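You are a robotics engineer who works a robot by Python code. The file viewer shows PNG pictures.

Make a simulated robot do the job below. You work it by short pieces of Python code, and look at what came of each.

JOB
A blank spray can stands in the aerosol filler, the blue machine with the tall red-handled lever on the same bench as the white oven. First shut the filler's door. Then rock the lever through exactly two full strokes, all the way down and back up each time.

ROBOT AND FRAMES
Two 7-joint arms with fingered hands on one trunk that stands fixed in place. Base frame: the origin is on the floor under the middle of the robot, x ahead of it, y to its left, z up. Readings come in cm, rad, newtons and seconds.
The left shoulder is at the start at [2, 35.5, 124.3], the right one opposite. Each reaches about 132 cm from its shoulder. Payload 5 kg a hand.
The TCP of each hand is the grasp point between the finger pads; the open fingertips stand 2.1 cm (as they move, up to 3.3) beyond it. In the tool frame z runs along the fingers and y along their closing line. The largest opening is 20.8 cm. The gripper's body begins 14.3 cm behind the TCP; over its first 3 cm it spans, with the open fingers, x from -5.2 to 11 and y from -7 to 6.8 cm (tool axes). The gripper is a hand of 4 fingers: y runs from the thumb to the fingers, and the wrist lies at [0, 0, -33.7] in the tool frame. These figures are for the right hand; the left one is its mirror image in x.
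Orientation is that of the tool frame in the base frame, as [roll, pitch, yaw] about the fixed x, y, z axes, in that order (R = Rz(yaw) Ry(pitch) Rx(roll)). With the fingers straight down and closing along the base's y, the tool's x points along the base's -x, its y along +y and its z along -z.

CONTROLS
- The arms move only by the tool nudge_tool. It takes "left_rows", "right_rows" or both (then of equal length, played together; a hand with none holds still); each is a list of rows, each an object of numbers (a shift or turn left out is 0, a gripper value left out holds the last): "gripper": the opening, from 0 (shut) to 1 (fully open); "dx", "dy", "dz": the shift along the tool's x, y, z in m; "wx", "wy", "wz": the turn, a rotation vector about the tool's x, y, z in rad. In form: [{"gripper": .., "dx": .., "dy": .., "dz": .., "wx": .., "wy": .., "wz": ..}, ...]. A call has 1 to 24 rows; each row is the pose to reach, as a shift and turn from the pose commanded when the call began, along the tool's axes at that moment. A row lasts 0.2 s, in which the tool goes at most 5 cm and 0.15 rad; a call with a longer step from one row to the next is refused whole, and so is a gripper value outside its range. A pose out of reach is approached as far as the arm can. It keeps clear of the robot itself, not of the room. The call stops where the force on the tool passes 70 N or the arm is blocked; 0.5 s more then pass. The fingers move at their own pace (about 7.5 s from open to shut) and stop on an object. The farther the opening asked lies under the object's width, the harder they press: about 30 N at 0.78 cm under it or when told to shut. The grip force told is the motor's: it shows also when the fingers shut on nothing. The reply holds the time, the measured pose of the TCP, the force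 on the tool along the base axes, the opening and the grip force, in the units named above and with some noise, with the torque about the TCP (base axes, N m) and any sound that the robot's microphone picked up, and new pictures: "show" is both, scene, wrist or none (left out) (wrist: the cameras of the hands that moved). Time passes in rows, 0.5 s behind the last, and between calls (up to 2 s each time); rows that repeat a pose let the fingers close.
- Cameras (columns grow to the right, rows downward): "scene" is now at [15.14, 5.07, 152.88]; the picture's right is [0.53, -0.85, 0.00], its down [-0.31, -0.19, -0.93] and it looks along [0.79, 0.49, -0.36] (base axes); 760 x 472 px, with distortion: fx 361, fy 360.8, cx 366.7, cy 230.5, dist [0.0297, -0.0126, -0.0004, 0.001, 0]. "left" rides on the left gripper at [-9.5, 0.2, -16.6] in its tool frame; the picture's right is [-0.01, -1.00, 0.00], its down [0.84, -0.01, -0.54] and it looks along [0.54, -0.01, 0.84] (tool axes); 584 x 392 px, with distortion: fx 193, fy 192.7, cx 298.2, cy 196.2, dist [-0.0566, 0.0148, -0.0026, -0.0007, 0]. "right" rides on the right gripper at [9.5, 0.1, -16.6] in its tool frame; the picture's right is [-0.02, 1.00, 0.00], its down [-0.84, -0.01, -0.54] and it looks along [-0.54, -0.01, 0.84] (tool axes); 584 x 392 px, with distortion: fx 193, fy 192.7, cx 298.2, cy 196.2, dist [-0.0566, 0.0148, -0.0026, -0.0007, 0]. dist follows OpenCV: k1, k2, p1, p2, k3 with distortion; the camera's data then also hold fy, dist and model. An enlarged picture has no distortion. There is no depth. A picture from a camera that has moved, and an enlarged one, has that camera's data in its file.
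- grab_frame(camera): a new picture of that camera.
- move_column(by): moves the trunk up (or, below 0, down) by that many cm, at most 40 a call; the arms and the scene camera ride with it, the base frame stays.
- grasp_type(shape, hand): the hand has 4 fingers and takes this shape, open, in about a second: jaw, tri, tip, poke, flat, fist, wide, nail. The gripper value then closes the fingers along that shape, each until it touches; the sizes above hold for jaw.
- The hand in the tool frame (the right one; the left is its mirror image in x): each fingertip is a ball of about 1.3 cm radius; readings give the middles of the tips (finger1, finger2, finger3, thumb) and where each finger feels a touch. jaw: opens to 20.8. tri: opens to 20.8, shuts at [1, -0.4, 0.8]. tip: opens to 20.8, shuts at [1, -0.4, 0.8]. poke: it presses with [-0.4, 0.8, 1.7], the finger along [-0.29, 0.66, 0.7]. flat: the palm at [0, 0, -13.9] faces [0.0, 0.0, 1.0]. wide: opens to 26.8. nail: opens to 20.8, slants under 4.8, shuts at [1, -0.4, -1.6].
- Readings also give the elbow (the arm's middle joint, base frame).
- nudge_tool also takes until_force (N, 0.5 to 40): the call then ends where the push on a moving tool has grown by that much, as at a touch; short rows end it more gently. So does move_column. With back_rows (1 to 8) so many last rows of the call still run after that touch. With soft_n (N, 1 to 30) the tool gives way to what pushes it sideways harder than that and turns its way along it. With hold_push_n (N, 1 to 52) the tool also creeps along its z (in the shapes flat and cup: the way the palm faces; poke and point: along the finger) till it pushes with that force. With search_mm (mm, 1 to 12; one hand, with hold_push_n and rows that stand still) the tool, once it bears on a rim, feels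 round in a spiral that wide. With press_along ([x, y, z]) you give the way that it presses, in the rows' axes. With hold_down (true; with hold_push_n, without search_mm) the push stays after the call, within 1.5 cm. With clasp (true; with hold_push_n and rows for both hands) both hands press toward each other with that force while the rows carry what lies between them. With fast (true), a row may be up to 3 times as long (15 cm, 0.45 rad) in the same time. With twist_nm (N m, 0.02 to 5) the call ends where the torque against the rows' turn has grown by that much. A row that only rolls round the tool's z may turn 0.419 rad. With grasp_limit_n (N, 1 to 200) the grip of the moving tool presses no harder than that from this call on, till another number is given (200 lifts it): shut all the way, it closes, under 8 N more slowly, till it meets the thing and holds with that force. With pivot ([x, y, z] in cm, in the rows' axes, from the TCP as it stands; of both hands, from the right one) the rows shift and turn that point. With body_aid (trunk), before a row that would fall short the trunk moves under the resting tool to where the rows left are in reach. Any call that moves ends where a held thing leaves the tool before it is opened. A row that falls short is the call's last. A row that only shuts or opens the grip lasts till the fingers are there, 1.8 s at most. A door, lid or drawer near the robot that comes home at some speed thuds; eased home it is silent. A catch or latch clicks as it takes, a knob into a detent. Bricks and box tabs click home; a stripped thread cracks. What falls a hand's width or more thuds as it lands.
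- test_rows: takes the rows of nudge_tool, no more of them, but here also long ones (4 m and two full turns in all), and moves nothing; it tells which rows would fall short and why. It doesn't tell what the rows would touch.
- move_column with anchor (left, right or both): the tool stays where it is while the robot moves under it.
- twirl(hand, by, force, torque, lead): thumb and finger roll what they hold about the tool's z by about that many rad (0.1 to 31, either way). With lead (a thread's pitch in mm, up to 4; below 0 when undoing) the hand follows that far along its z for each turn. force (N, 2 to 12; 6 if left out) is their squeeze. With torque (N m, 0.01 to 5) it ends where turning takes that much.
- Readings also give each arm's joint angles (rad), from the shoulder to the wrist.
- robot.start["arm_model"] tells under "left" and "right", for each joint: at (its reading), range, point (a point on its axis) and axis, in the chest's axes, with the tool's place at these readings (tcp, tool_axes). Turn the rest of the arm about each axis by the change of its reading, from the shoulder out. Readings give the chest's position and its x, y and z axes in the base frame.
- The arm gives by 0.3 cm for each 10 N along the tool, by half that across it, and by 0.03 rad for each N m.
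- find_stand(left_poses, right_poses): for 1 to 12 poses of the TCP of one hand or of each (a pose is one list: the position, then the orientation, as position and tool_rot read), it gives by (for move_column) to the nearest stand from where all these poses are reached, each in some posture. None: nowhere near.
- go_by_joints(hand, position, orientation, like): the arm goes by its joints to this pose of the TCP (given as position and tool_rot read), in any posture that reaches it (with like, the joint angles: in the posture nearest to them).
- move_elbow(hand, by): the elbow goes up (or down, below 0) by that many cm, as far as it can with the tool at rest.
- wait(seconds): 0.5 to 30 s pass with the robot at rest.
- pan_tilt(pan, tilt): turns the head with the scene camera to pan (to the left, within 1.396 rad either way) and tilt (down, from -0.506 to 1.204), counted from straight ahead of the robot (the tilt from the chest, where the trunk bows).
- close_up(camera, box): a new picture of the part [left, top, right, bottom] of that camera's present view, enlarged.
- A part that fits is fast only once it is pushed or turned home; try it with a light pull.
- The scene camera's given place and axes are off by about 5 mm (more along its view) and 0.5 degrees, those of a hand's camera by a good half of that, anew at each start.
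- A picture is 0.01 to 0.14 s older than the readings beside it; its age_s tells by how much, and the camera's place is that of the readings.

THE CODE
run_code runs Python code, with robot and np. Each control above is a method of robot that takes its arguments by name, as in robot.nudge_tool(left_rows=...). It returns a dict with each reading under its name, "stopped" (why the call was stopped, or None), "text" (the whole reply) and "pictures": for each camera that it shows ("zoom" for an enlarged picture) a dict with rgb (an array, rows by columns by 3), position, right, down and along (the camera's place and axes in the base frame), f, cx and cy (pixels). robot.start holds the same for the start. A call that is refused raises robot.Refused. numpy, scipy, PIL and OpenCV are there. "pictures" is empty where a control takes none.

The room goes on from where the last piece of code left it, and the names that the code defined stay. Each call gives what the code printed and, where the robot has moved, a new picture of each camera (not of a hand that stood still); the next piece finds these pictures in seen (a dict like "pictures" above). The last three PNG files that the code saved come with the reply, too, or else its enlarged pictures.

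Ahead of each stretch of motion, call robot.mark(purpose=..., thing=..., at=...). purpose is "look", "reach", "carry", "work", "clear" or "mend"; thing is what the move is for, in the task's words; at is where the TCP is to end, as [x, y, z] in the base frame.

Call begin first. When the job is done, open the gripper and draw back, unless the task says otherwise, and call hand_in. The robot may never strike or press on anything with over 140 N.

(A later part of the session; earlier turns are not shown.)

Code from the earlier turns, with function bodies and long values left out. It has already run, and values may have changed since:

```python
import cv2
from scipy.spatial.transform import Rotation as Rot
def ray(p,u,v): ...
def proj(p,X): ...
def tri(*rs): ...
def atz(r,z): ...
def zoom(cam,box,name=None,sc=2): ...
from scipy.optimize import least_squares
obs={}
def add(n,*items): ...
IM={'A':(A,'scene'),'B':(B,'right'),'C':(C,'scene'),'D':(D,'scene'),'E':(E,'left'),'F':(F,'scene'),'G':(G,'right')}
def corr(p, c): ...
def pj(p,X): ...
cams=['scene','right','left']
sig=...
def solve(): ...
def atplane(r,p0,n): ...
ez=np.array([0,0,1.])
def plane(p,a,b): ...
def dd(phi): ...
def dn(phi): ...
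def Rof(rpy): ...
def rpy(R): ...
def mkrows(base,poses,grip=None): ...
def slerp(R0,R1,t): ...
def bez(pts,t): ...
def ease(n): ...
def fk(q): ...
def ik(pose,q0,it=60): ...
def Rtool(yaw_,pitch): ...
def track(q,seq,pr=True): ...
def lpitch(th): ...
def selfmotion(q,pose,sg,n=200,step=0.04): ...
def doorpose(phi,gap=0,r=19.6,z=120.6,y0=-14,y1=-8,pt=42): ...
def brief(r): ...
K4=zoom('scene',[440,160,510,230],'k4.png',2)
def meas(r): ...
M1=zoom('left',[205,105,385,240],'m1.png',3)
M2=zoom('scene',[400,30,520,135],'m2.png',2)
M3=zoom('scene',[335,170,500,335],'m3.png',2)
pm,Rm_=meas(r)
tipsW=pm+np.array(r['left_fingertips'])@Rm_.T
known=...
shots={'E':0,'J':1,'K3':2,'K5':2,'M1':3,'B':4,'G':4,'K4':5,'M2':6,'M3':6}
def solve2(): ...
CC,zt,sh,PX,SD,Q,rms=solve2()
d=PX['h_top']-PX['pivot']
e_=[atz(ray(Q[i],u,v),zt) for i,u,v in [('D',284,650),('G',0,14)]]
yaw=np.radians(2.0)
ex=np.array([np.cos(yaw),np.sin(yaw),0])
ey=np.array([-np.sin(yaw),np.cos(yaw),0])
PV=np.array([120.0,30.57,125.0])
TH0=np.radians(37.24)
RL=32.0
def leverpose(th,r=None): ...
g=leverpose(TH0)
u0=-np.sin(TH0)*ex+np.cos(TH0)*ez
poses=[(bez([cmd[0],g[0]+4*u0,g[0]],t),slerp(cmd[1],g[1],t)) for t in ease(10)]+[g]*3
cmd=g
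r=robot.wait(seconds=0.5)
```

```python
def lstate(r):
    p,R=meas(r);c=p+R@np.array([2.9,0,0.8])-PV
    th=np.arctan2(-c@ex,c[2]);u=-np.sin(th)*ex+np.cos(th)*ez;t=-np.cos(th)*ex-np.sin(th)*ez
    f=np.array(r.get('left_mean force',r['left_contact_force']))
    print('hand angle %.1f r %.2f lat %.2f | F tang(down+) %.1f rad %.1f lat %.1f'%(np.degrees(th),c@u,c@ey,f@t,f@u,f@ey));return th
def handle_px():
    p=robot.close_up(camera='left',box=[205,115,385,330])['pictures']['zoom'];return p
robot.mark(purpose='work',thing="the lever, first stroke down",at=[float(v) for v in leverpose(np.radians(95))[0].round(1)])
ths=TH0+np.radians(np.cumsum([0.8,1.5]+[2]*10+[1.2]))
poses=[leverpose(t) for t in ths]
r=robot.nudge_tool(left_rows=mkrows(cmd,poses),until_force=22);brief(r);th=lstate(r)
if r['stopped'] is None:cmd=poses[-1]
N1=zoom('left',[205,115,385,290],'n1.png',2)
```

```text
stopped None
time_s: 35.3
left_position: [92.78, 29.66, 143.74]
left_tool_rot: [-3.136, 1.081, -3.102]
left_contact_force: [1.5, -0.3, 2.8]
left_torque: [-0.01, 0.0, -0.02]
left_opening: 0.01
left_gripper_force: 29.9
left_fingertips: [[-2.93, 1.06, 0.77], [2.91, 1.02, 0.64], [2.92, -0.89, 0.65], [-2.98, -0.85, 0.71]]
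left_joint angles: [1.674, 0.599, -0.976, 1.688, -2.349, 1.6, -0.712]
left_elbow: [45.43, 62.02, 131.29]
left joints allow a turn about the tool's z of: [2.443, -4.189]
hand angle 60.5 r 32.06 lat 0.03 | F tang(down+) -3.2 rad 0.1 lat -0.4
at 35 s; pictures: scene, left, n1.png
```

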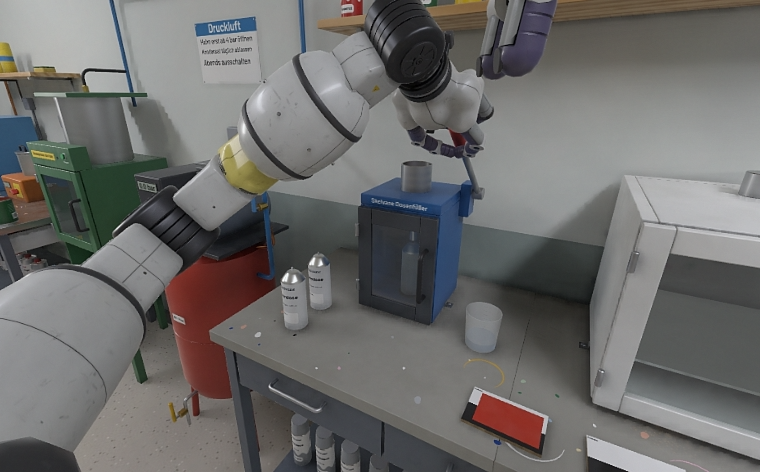

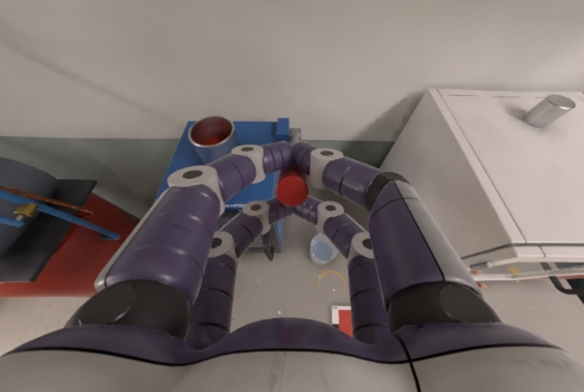

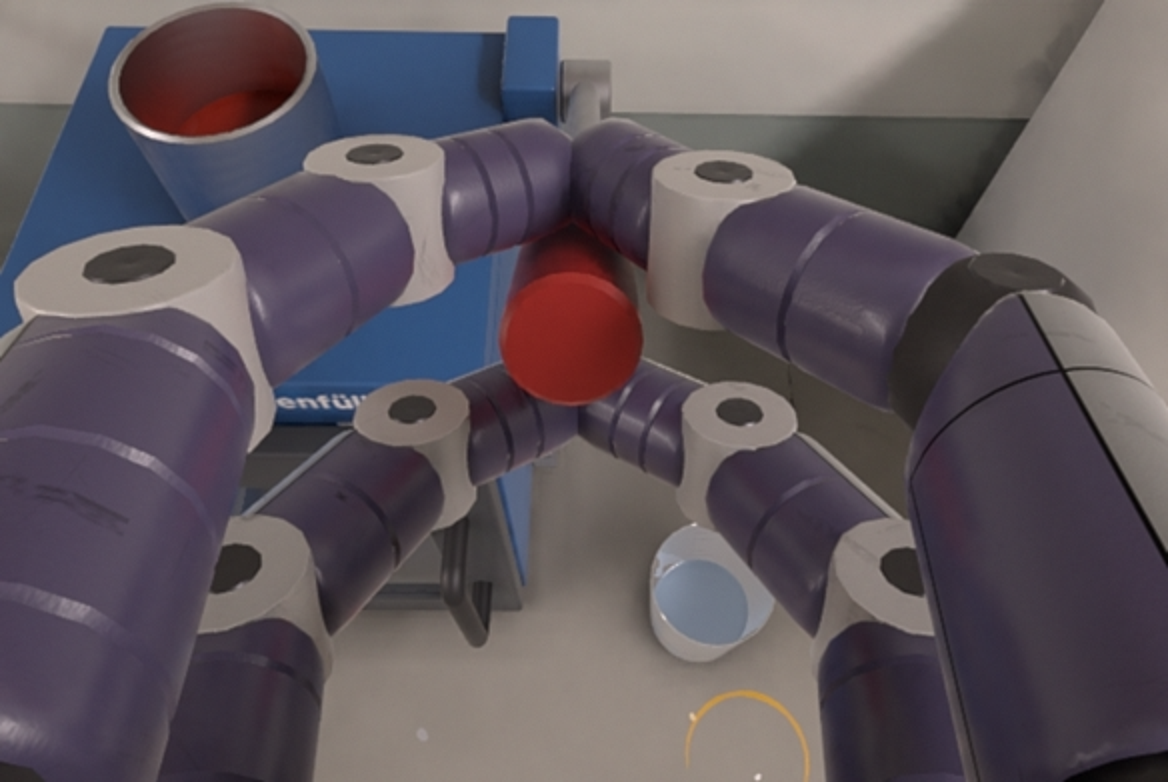

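```python
def cpitch(th):return np.radians(np.interp(np.degrees(th),[30,37.2,55.3,70,85,100,115],[46,41,28.4,20,14.5,10,-1]))
RC=32.15
def cage(th,r=None):
    r=RC if r is None else r
    R=Rtool(yaw,cpitch(th));u=-np.sin(th)*ex+np.cos(th)*ez
    return PV+r*u-R@np.array([0,0,0.8]),R
def cang(pose):
    c=pose[0]+pose[1]@np.array([0,0,0.8])-PV;return np.arctan2(-c@ex,c[2]),c
def lstate(r):
    th,c=cang(meas(r));u=-np.sin(th)*ex+np.cos(th)*ez;t=-np.cos(th)*ex-np.sin(th)*ez
    f=np.array(r.get('left_mean force',r['left_contact_force']))
    print('cage angle %.1f r %.2f lat %.2f | F tang(down+) %.1f rad %.1f lat %.1f'%(np.degrees(th),c@u,c@ey,f@t,f@u,f@ey));return th
thc=cang(cmd)[0];print(np.degrees(thc))
ths=thc+np.radians(np.cumsum([1.2]+[2.4]*23))
poses=[cage(t) for t in ths]
t=robot.test_rows(left_rows=mkrows(cmd,poses))['text'];print(np.degrees(ths[-1]),t)
if 'every row' in t:
    r=robot.nudge_tool(left_rows=mkrows(cmd,poses),until_force=14);brief(r);th=lstate(r)
    N1=zoom('left',[205,85,385,290],'n1.png',2)
    N2=zoom('scene',[335,150,520,335],'n2.png',2)
```

```text
55.56979318674266
111.96979318674263 left hand would fall short: row 21, 22, 23, 24 (row 21: joint 3, 5 at its end (1 is at the shoulder); short by 1.5 cm and 0.052 rad; another posture of the arm reaches the last pose; with body_aid the robot looks for a place from which the rows are in reach)
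left fingertips at the last pose, as now bent (base frame): [[90.2, 30.5, 115.9], [90.0, 30.4, 110.1], [90.0, 28.5, 110.1], [90.2, 28.7, 116.0]]
at 35 s; pictures: scene
```

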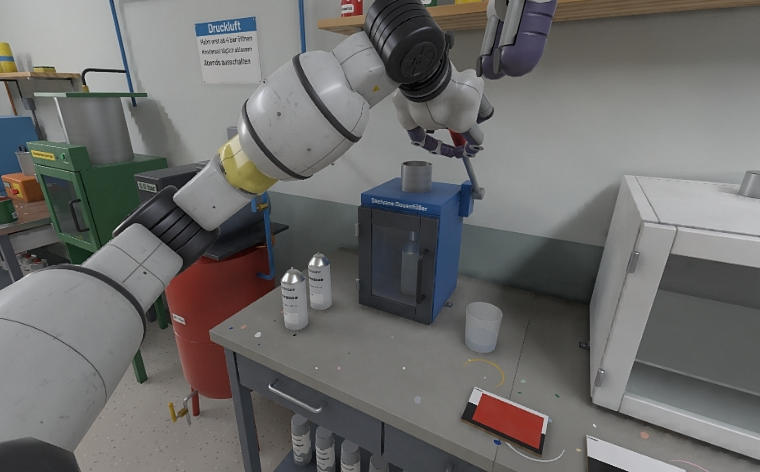

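```python
def cpitch(th):return np.radians(np.interp(np.degrees(th),[30,37.2,55.5,70,85,100,115],[46,41,28.4,22,17.5,13,1]))
ths=thc+np.radians(np.cumsum([1.0]+[2.0]*22))
poses=[cage(t) for t in ths]
t=robot.test_rows(left_rows=mkrows(cmd,poses))['text'];print(np.degrees(ths[-1]),t)
if 'every row' in t:
    r=robot.nudge_tool(left_rows=mkrows(cmd,poses),until_force=14);brief(r);th=lstate(r)
    N1=zoom('left',[205,85,385,290],'n1.png',2)
    N2=zoom('scene',[335,150,520,335],'n2.png',2)
```

```text
100.56979318674266 every row is in reach
left fingertips at the last pose, as now bent (base frame): [[89.0, 30.5, 121.9], [87.6, 30.3, 116.3], [87.7, 28.4, 116.3], [89.0, 28.7, 122.1]]
stopped stopped in row 19 (left hand): the force on the tool changed by as much as was asked; the commanded pose now lies on the row's line, as far along as the tool got
time_s: 43.9
left_position: [86.86, 29.41, 126.54]
left_tool_rot: [-3.127, 1.311, -3.088]
left_contact_force: [-0.7, -1.0, 8.3]
left_torque: [0.01, -0.11, -0.02]
left_opening: 0.01
left_gripper_force: 29.9
left_fingertips: [[-2.93, 1.06, 0.77], [2.91, 1.02, 0.64], [2.92, -0.89, 0.65], [-2.98, -0.85, 0.71]]
left_joint angles: [1.353, 0.794, -1.073, 2.133, -2.763, 1.464, -0.412]
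left_elbow: [39.36, 69.39, 118.29]
left joints allow a turn about the tool's z of: [3.491, -3.665]
heard: thud
stopped in row 19 (left hand): the force on the tool changed by as much as was asked; the commanded pose now lies on the row's line, as far along as the tool got
cage angle 87.6 r 32.41 lat 0.00 | F tang(down+) -8.3 rad 1.1 lat -1.0
at 44 s; pictures: scene, left, n1.png, n2.png
```

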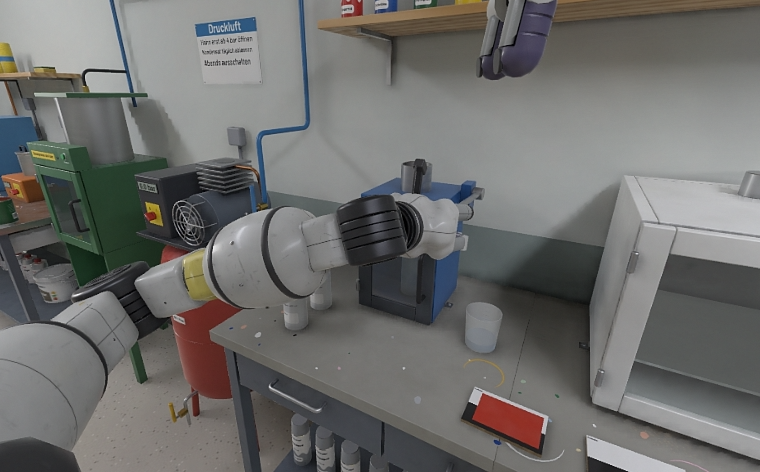

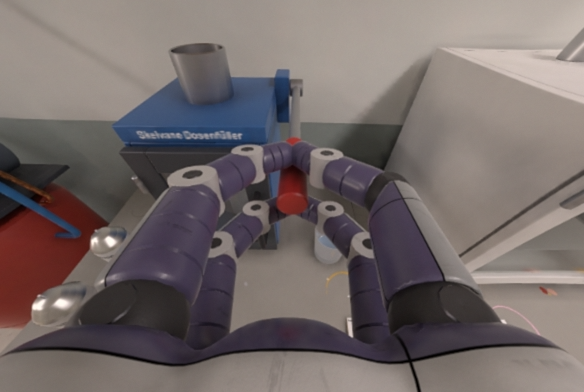

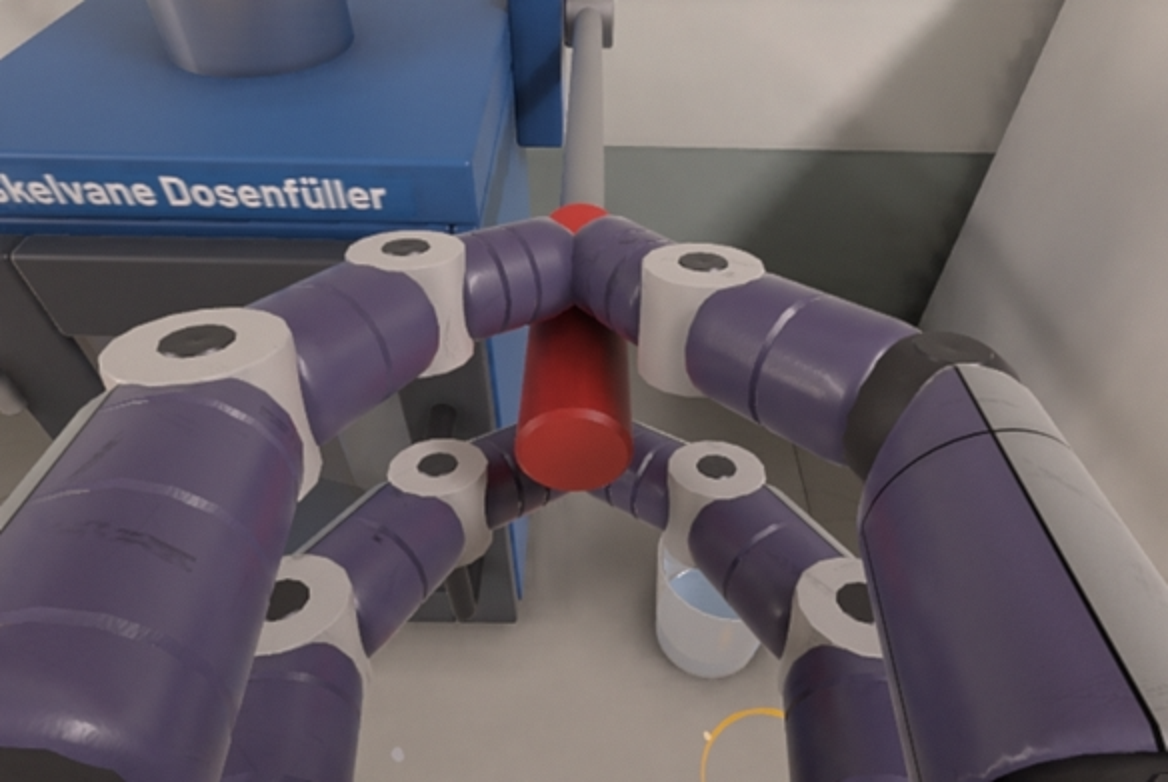

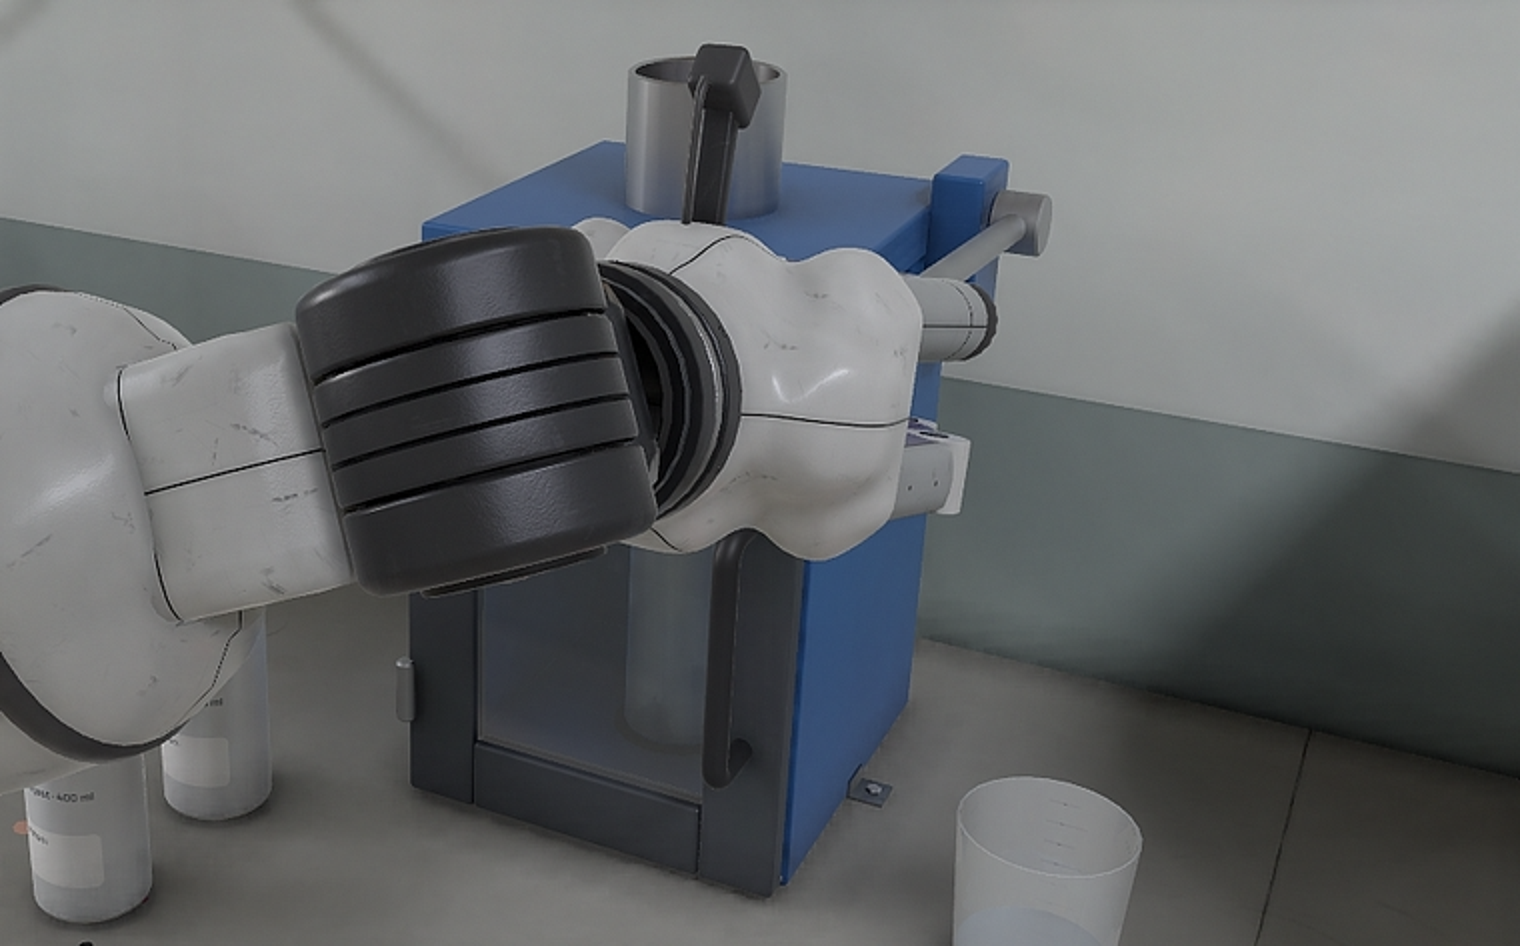

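```python
def lever_angle_wrist():
    p=robot.close_up(camera='left',box=[255,125,335,250])['pictures']['zoom']
    a=p['rgb'].astype(float);m=((a[...,0]>1.9*a[...,1])&(a[...,0]>1.9*a[...,2])&(a[...,0]>70)).astype(np.uint8)
    n,lab,st_,_=cv2.connectedComponentsWithStats(m);k=1+np.argmax(st_[1:,4]);ys,xs=np.nonzero(lab==k)
    v=ys.max()+.5;u=xs[ys>=ys.max()-3].mean()
    q=corr(p,CC['left']);T=np.radians(np.arange(30,110,.05))
    U=-np.sin(T)[:,None]*ex+np.cos(T)[:,None]*ez;TT=-np.cos(T)[:,None]*ex-np.sin(T)[:,None]*ez
    X=PV+36.2*U+1.38*TT;vv=proj(q,X)[:,1];ok=((X-q['position'])@q['along'])>5
    return round(float(np.degrees(T[np.argmin(np.where(ok,abs(vv-v),1e9))])),2)
print('lever before',lever_angle_wrist())
base=meas(r);th_m=cang(base)[0]
def turned(pose,d):
    Rr=Rot.from_rotvec(-ey*d).as_matrix();c=pose[0]+pose[1]@[0,0,.8]
    return PV+Rr@(c-PV)-pose[1]@[0,0,.8],pose[1]
poses=[turned(base,np.radians(a)) for a in (0.5,1.0,1.5,1.9,2.2)]
r=robot.nudge_tool(left_rows=mkrows(base,poses),until_force=25);brief(r);th=lstate(r)
print('lever now',lever_angle_wrist())
```

```text
lever before 86.6
stopped None
time_s: 45.1
left_position: [86.95, 29.27, 126.07]
left_tool_rot: [-3.13, 1.317, -3.091]
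left_contact_force: [-1.8, 0.6, 19.5]
left_torque: [0.05, -0.37, 0.01]
left_opening: 0.01
left_gripper_force: 29.7
left_fingertips: [[-2.93, 1.06, 0.77], [2.91, 1.02, 0.64], [2.92, -0.89, 0.65], [-2.98, -0.85, 0.71]]
left_joint angles: [1.342, 0.796, -1.079, 2.136, -2.782, 1.459, -0.405]
left_elbow: [39.48, 69.33, 117.78]
left joints allow a turn about the tool's z of: [3.491, -3.665]
cage angle 88.5 r 32.31 lat -0.14 | F tang(down+) -19.4 rad 2.3 lat 0.7
lever now 87.55
at 45 s; pictures: scene, left, 064_zoom.png, 066_zoom.png
```

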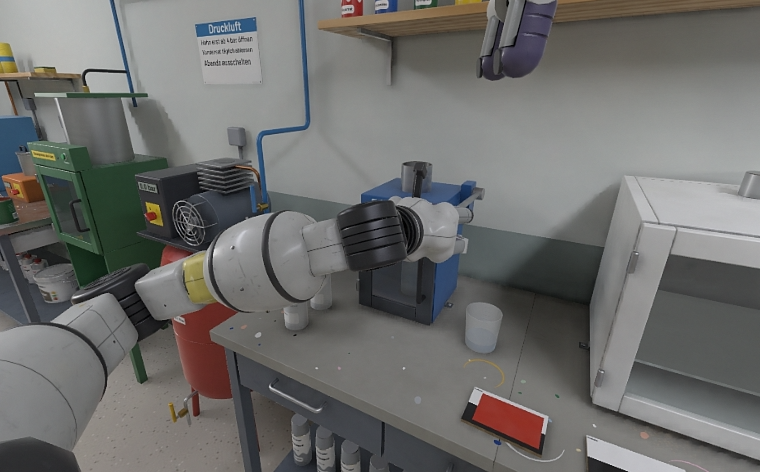

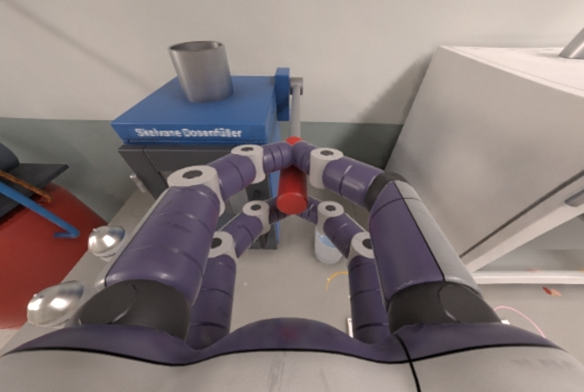

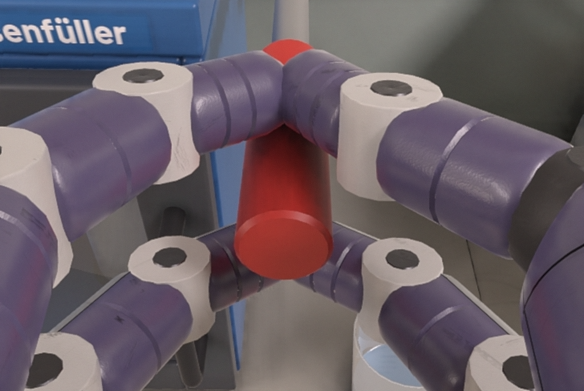

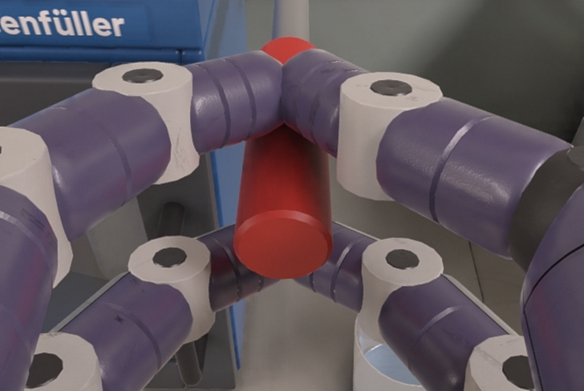

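```python
def cpitch(th):return np.radians(np.interp(np.degrees(th),[30,37.2,55.5,70,90],[46,41,28.4,22,15.2]))
def lever_angle_scene(name=None):
    p=zoom('scene',[430,60,530,210],name)
    return p
pm,Rm_=meas(r)
base=(pm+np.array([0.05,0,-1.15]),Rm_@Rot.from_rotvec([0,0.011,0]).as_matrix());print(rpy(base[1]))
thb,c=cang(base);rb=np.hypot(c@ex,c[2]);tht=np.radians(36.3)
def prof(n):
    v=np.minimum(1,np.minimum((np.arange(n)+.7)/4,(n-np.arange(n)-.3)/6));return np.cumsum(v)/v.sum()
poses=[cage(thb+(tht-thb)*t,rb+(32-rb)*t) for t in prof(24)]
robot.mark(purpose='work',thing="the lever, first stroke back up",at=[float(v) for v in poses[-1][0].round(1)])
r=robot.nudge_tool(left_rows=mkrows(base,poses));brief(r);th=lstate(r);cmd=poses[-1];print(cmd[0],rpy(cmd[1]))
print('lever',lever_angle_wrist())
N2=zoom('scene',[420,75,530,225],'n2.png')
```

```text
[-3.13   1.306 -3.091]
stopped None
time_s: 50.4
left_position: [100.66, 29.79, 151.18]
left_tool_rot: [-3.14, 0.829, -3.107]
left_contact_force: [-3.7, -0.1, -3.8]
left_torque: [0.03, 0.04, 0.02]
left_opening: 0.01
left_gripper_force: 18.5
left_fingertips: [[-2.93, 1.06, 0.77], [2.91, 1.02, 0.64], [2.92, -0.89, 0.65], [-2.98, -0.85, 0.71]]
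left_joint angles: [1.897, 0.346, -0.991, 1.023, -2.19, 1.639, -1.03]
left_elbow: [47.75, 49.95, 142.44]
left joints allow a turn about the tool's z of: [1.92, -4.189]
cage angle 36.2 r 31.77 lat -0.11 | F tang(down+) 5.2 rad -0.9 lat 0.0
[100.469  29.888 151.321] [-3.142  0.844 -3.107]
lever 37.2
at 50 s; pictures: scene, left, n2.png
```

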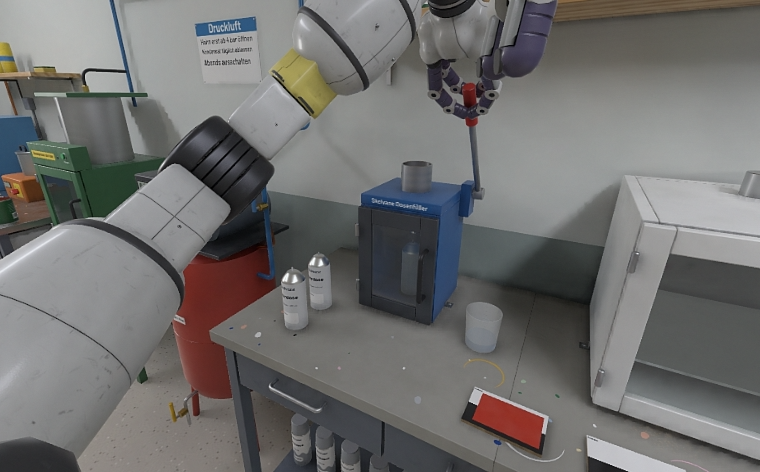

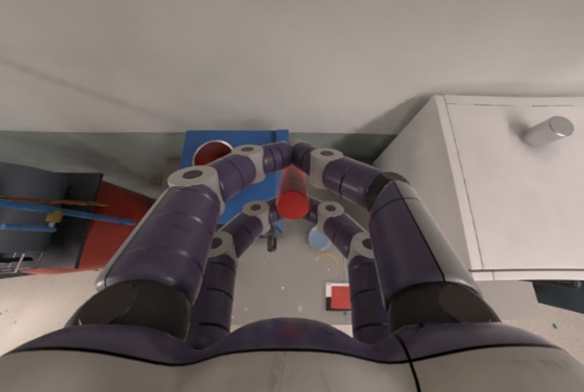

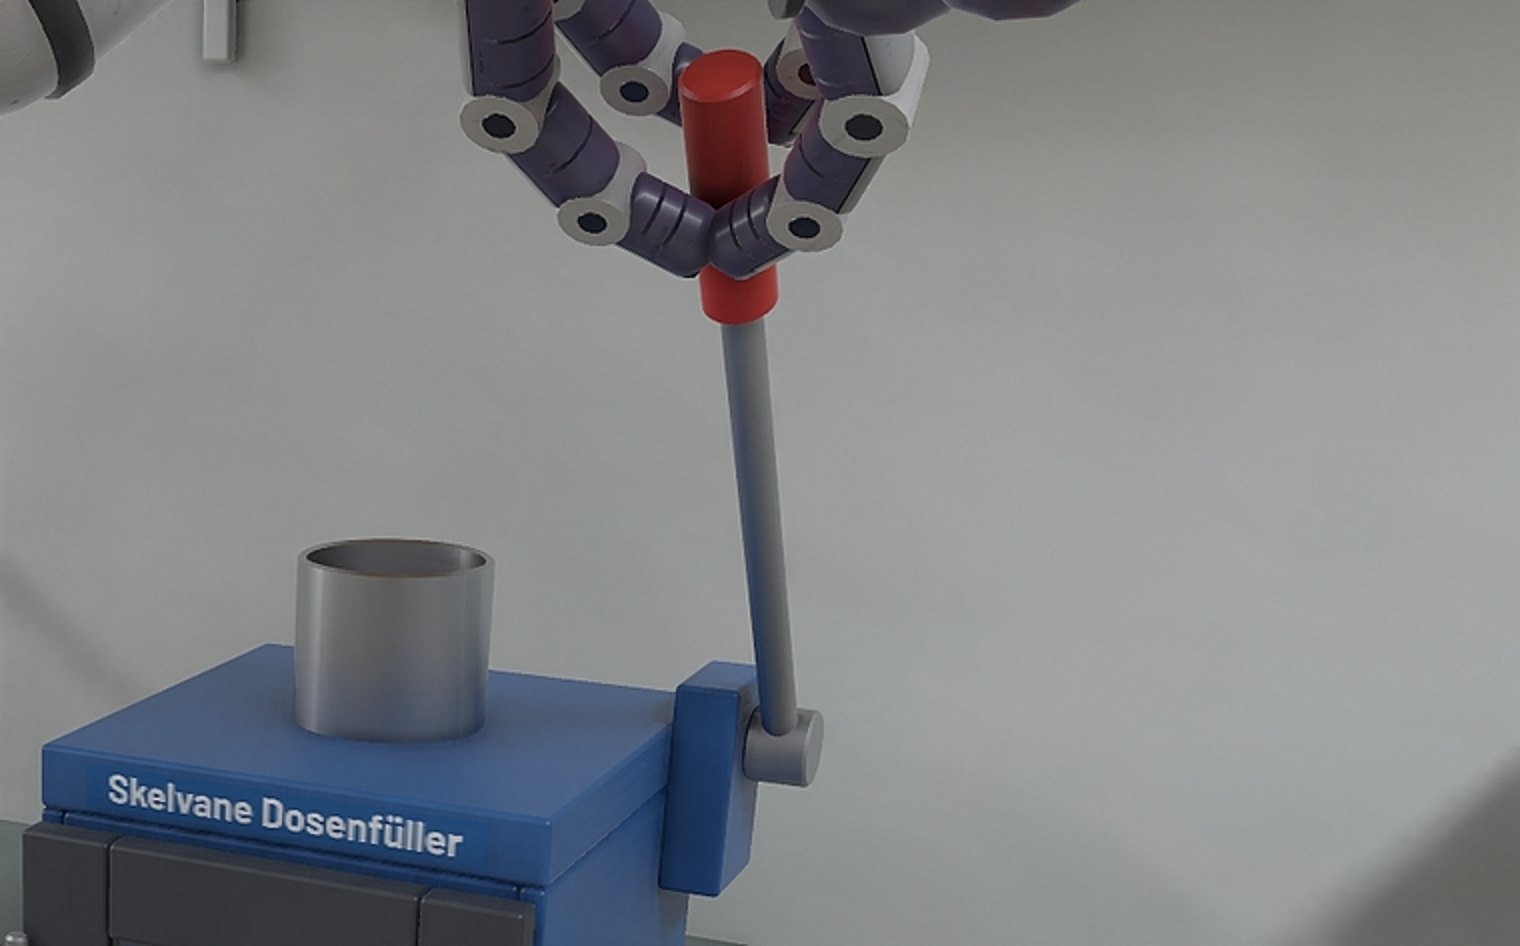

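```python
poses=[cage(tht-np.radians(a),32) for a in (0.4,0.8,1.2,1.5)]
r=robot.nudge_tool(left_rows=mkrows(cmd,poses),until_force=12);brief(r);th=lstate(r)
if r['stopped'] is None:cmd=poses[-1]
print('lever',lever_angle_wrist())
N2=zoom('scene',[420,75,530,225],'n2.png')
```

```text
stopped stopped in row 4 (left hand): the force on the tool changed by as much as was asked; the commanded pose now lies on the row's line, as far along as the tool got
time_s: 51.9
left_position: [100.89, 29.88, 151.12]
left_tool_rot: [3.139, 0.803, -3.114]
left_contact_force: [-9.2, 0.3, -6.9]
left_torque: [-0.01, 0.05, 0.06]
left_opening: 0.75
left_gripper_force: 2.5
left_fingertips: [[-2.87, 1.33, 0.62], [2.93, 1.07, 0.65], [2.92, -1.1, 0.58], [-2.98, -1.19, 0.62]]
left_touch: [-, [2.26, 0.48, 0.74], [2.28, -0.1, 0.73], -]
left_joint angles: [1.915, 0.323, -0.997, 0.969, -2.18, 1.649, -1.056]
left_elbow: [47.71, 48.7, 143.02]
left joints allow a turn about the tool's z of: [1.92, -4.189]
stopped in row 4 (left hand): the force on the tool changed by as much as was asked; the commanded pose now lies on the row's line, as far along as the tool got
cage angle 36.0 r 31.58 lat -0.02 | F tang(down+) 11.5 rad -0.2 lat 0.6
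lever 37.4
at 53 s; pictures: scene, left, n2.png
```

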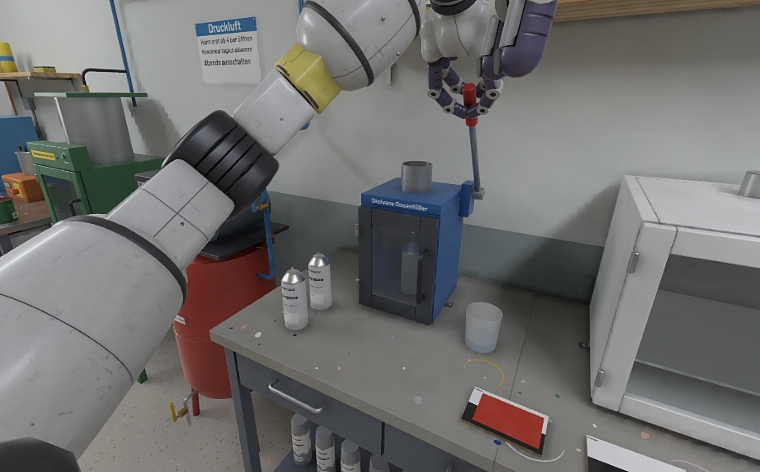

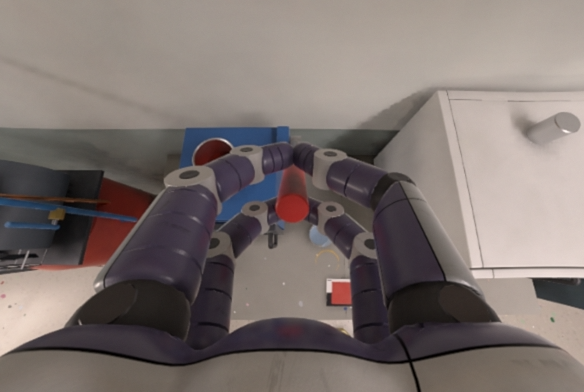

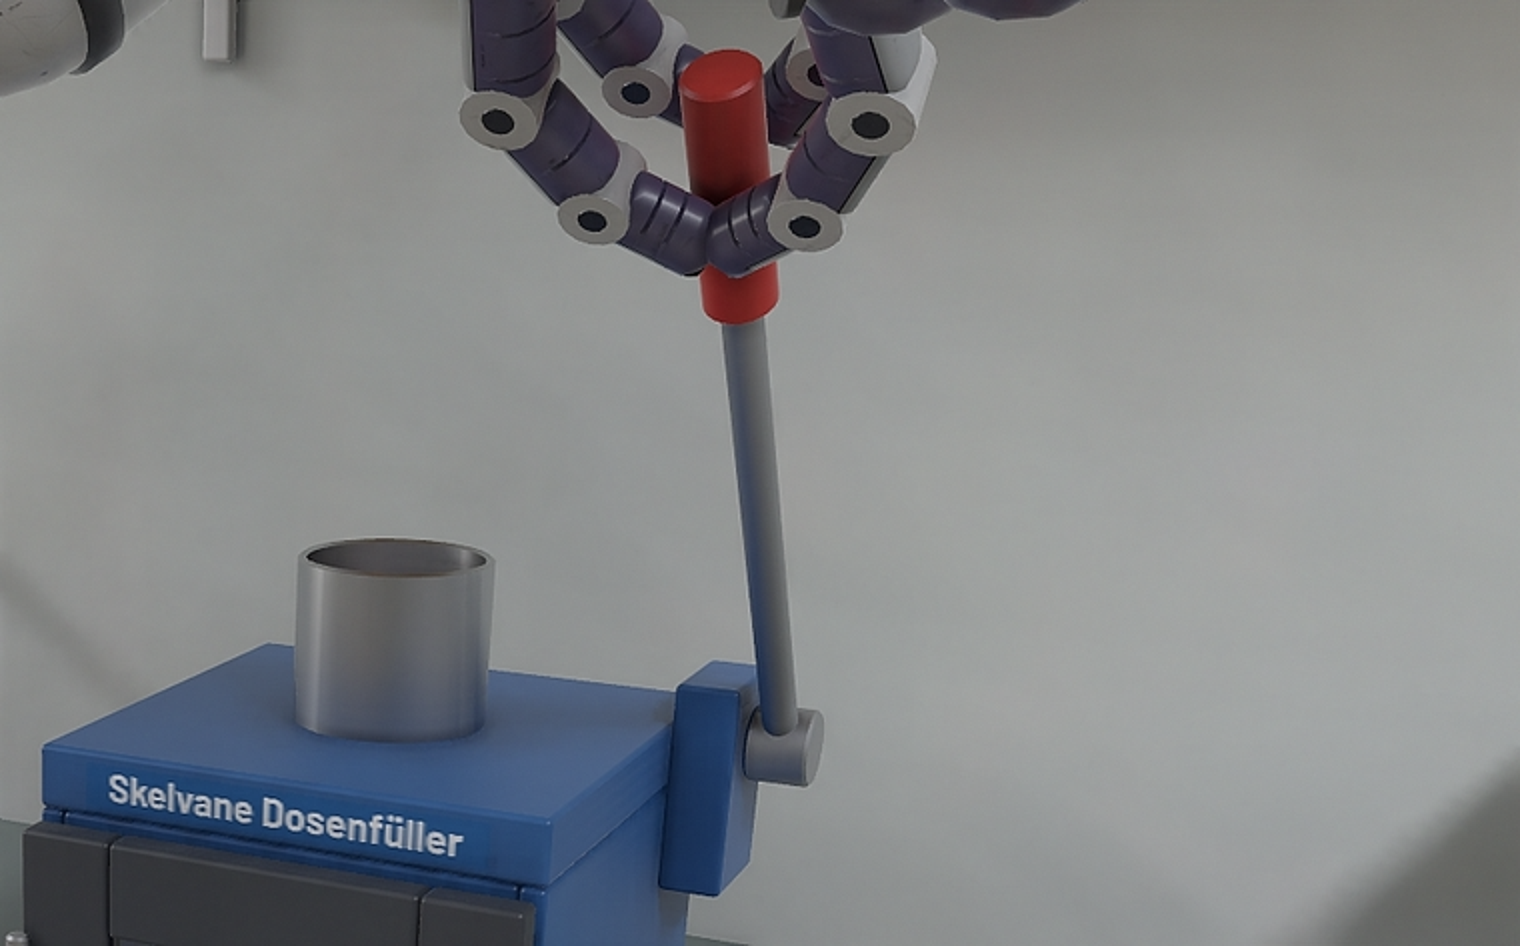

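```python
base=cage(np.radians(34.3),31.75)
a=list(34.3+(86.8-34.3)*np.cumsum(np.r_[.3,.6,.9,[1]*13,.9,.7,.5,.35])/(1.8+13+2.45))+[87.9,89.0,90.0,90.9]
poses=[cage(np.radians(t),31.75+0.35*i/23) for i,t in enumerate(a)]
robot.mark(purpose='work',thing="the lever, second stroke down",at=[float(v) for v in cage(np.radians(88.5))[0].round(1)])
r=robot.nudge_tool(left_rows=mkrows(base,poses,0));brief(r);th=lstate(r)
if r['stopped'] is None:cmd=poses[-1]
print('lever',lever_angle_wrist())
```

```text
stopped None
time_s: 57.8
left_position: [86.51, 29.37, 126.01]
left_tool_rot: [3.141, 1.331, -3.113]
left_contact_force: [4.3, 0.1, 31.7]
left_torque: [0.08, -0.51, 0.04]
left_opening: 0.0
left_gripper_force: 30.0
left_fingertips: [[-2.92, 1.14, 0.68], [2.78, 1.09, 0.76], [2.87, -0.84, 0.65], [-3.08, -0.65, 0.75]]
left_joint angles: [1.346, 0.813, -1.094, 2.152, -2.791, 1.438, -0.393]
left_elbow: [38.97, 70.24, 118.0]
left joints allow a turn about the tool's z of: [3.491, -3.491]
heard: thud
cage angle 88.6 r 32.74 lat -0.03 | F tang(down+) -31.8 rad -3.5 lat -0.1
lever 87.7
at 58 s; pictures: scene, left, 077_zoom.png
```

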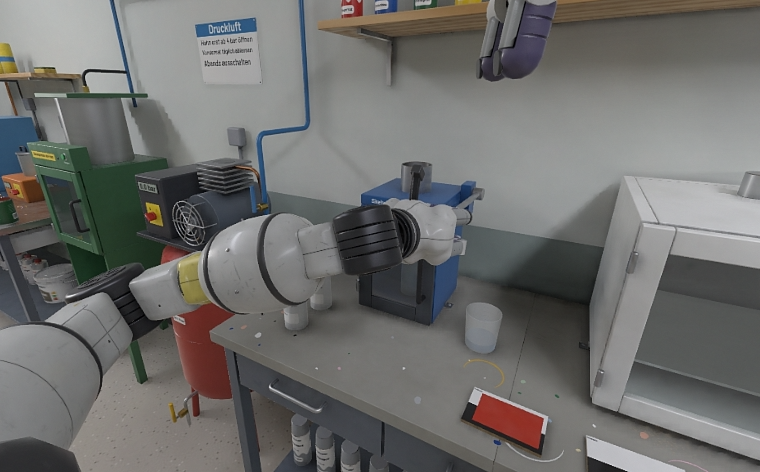

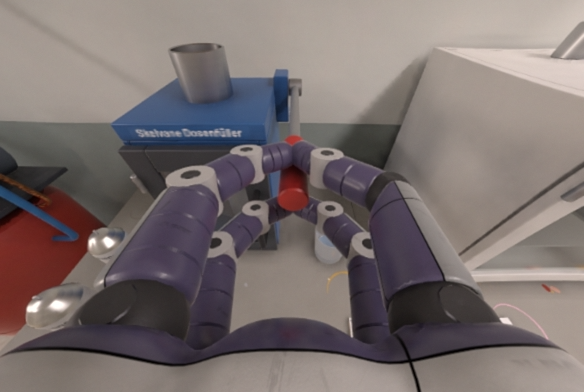

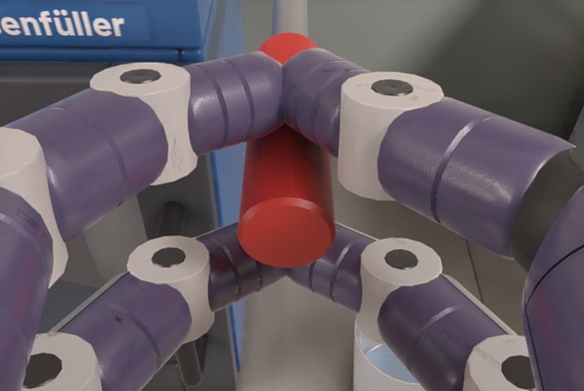

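```python
poses=[cage(np.radians(90.9+(35.7-90.9)*t),32.1-0.35*t) for t in prof(24)]
robot.mark(purpose='work',thing="the lever, second stroke back up",at=[float(v) for v in poses[-1][0].round(1)])
r=robot.nudge_tool(left_rows=mkrows(cmd,poses));brief(r);th=lstate(r)
if r['stopped'] is None:cmd=poses[-1]
print('lever',lever_angle_wrist())
N2=zoom('scene',[420,75,530,225],'n2.png')
```

```text
stopped None
time_s: 63.9
left_position: [100.65, 29.98, 150.91]
left_tool_rot: [-3.141, 0.834, -3.109]
left_contact_force: [0.1, -0.3, 0.3]
left_torque: [-0.05, 0.02, 0.01]
left_opening: 0.32
left_gripper_force: 18.1
left_fingertips: [[-2.91, 1.41, 0.74], [2.88, 1.26, 0.83], [2.88, -1.08, 0.74], [-2.99, -1.03, 0.71]]
left_joint angles: [1.894, 0.358, -1.002, 1.047, -2.185, 1.635, -1.018]
left_elbow: [47.5, 50.6, 142.0]
left joints allow a turn about the tool's z of: [2.094, -4.189]
cage angle 36.5 r 31.56 lat 0.08 | F tang(down+) -0.3 rad 0.2 lat -0.3
lever 37.3
at 64 s; pictures: scene, left, n2.png
```

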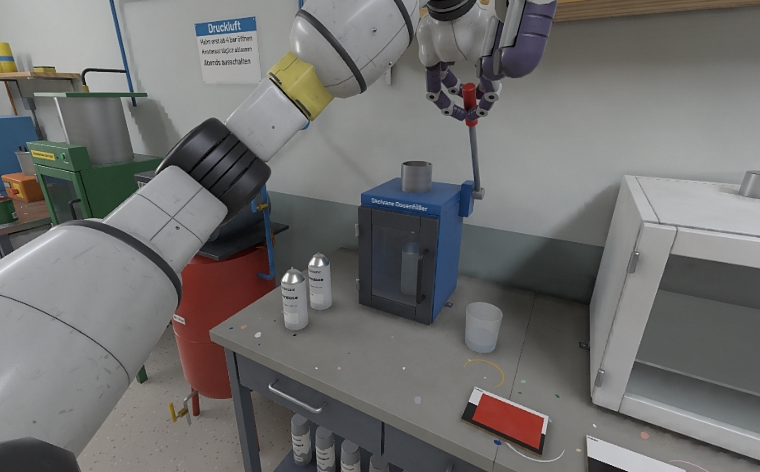

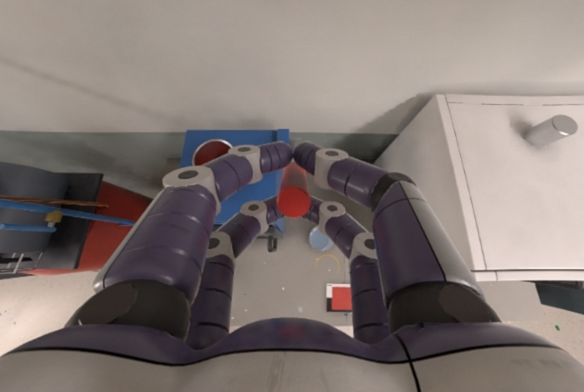

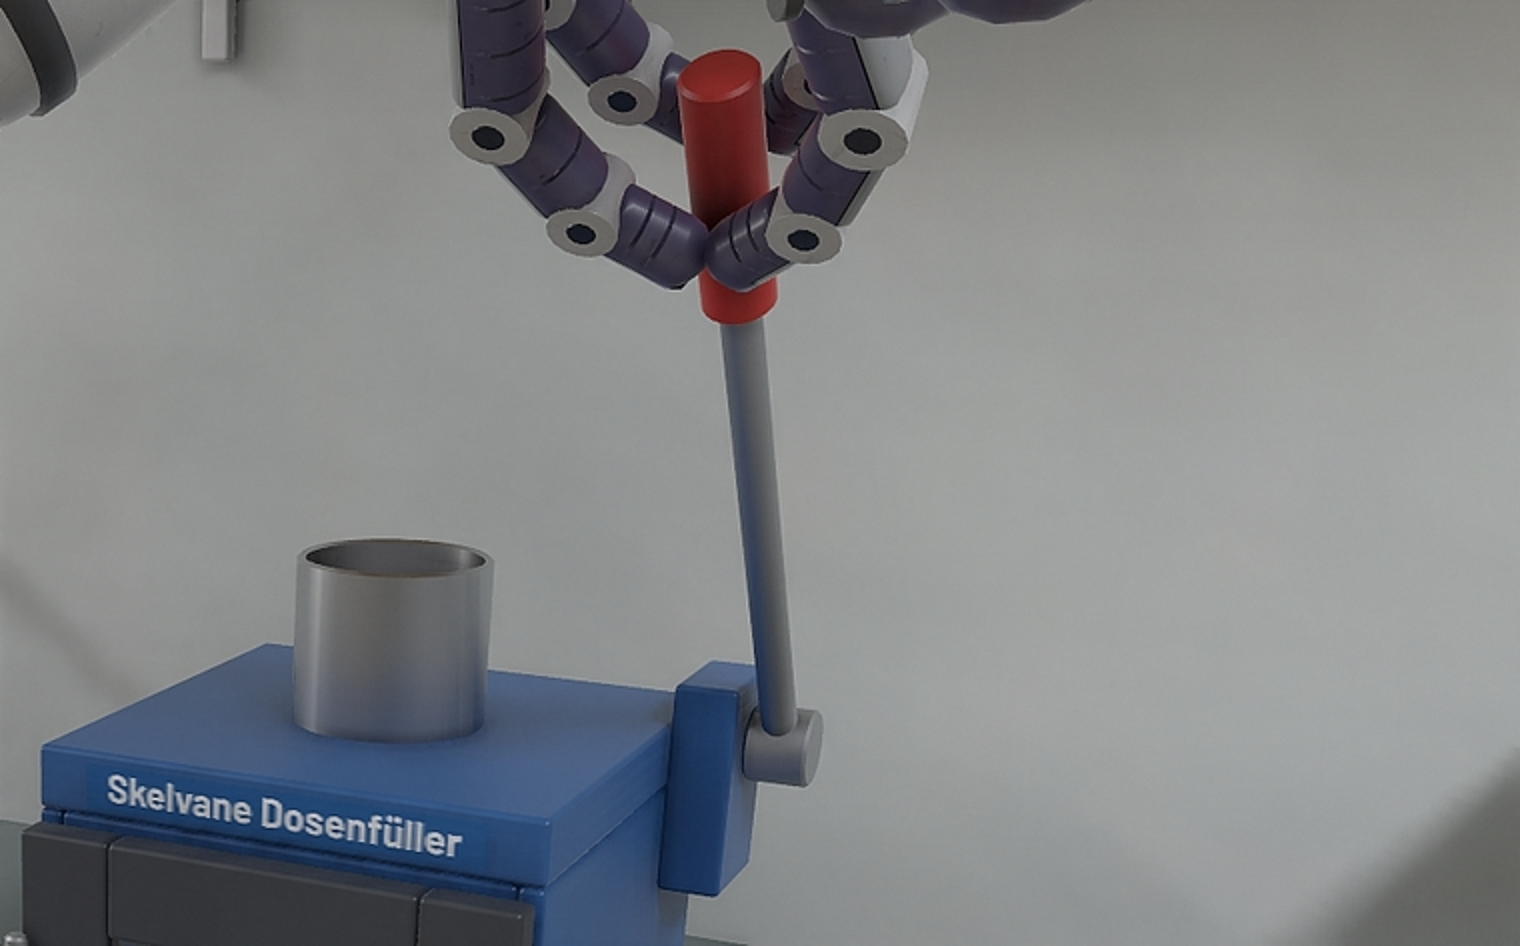

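```python
base=meas(r);end=(np.array([82.,32.,158.]),Rtool(yaw,np.radians(34)))
poses=[base]+[(bez([base[0],base[0]+11*u0,end[0]],t),slerp(base[1],end[1],t*t)) for t in ease(23)]
t=robot.test_rows(left_rows=mkrows(base,poses))['text'];print(t)
if 'every row' in t:
    robot.mark(purpose='clear',thing="the lever",at=end[0].tolist())
    r=robot.nudge_tool(left_rows=mkrows(base,poses,1));brief(r)
    N2=zoom('scene',[420,75,530,225],'n2.png')
    N3=zoom('scene',[275,180,495,350],'n3.png')
```

```text
every row is in reach
left fingertips at the last pose, as now bent (base frame): [[84.0, 33.4, 159.9], [80.8, 33.2, 155.1], [80.8, 30.8, 155.1], [84.1, 30.9, 160.0]]
stopped None
time_s: 70.5
left_position: [81.73, 31.83, 157.79]
left_tool_rot: [3.14, 0.976, -3.107]
left_contact_force: [0.7, -0.2, -0.2]
left_torque: [0.02, 0.0, 0.0]
left_opening: 20.79
left_gripper_force: 0.1
left_fingertips: [[-2.9, 11.68, 0.78], [2.96, 11.67, 0.9], [2.92, -11.64, 0.88], [-2.96, -11.68, 0.83]]
left_joint angles: [1.995, 0.614, -1.028, 1.595, -2.037, 1.785, -0.742]
left_elbow: [40.35, 62.01, 144.48]
left joints allow a turn about the tool's z of: [2.269, -3.84]
at 71 s; pictures: scene, left, n2.png, n3.png
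```

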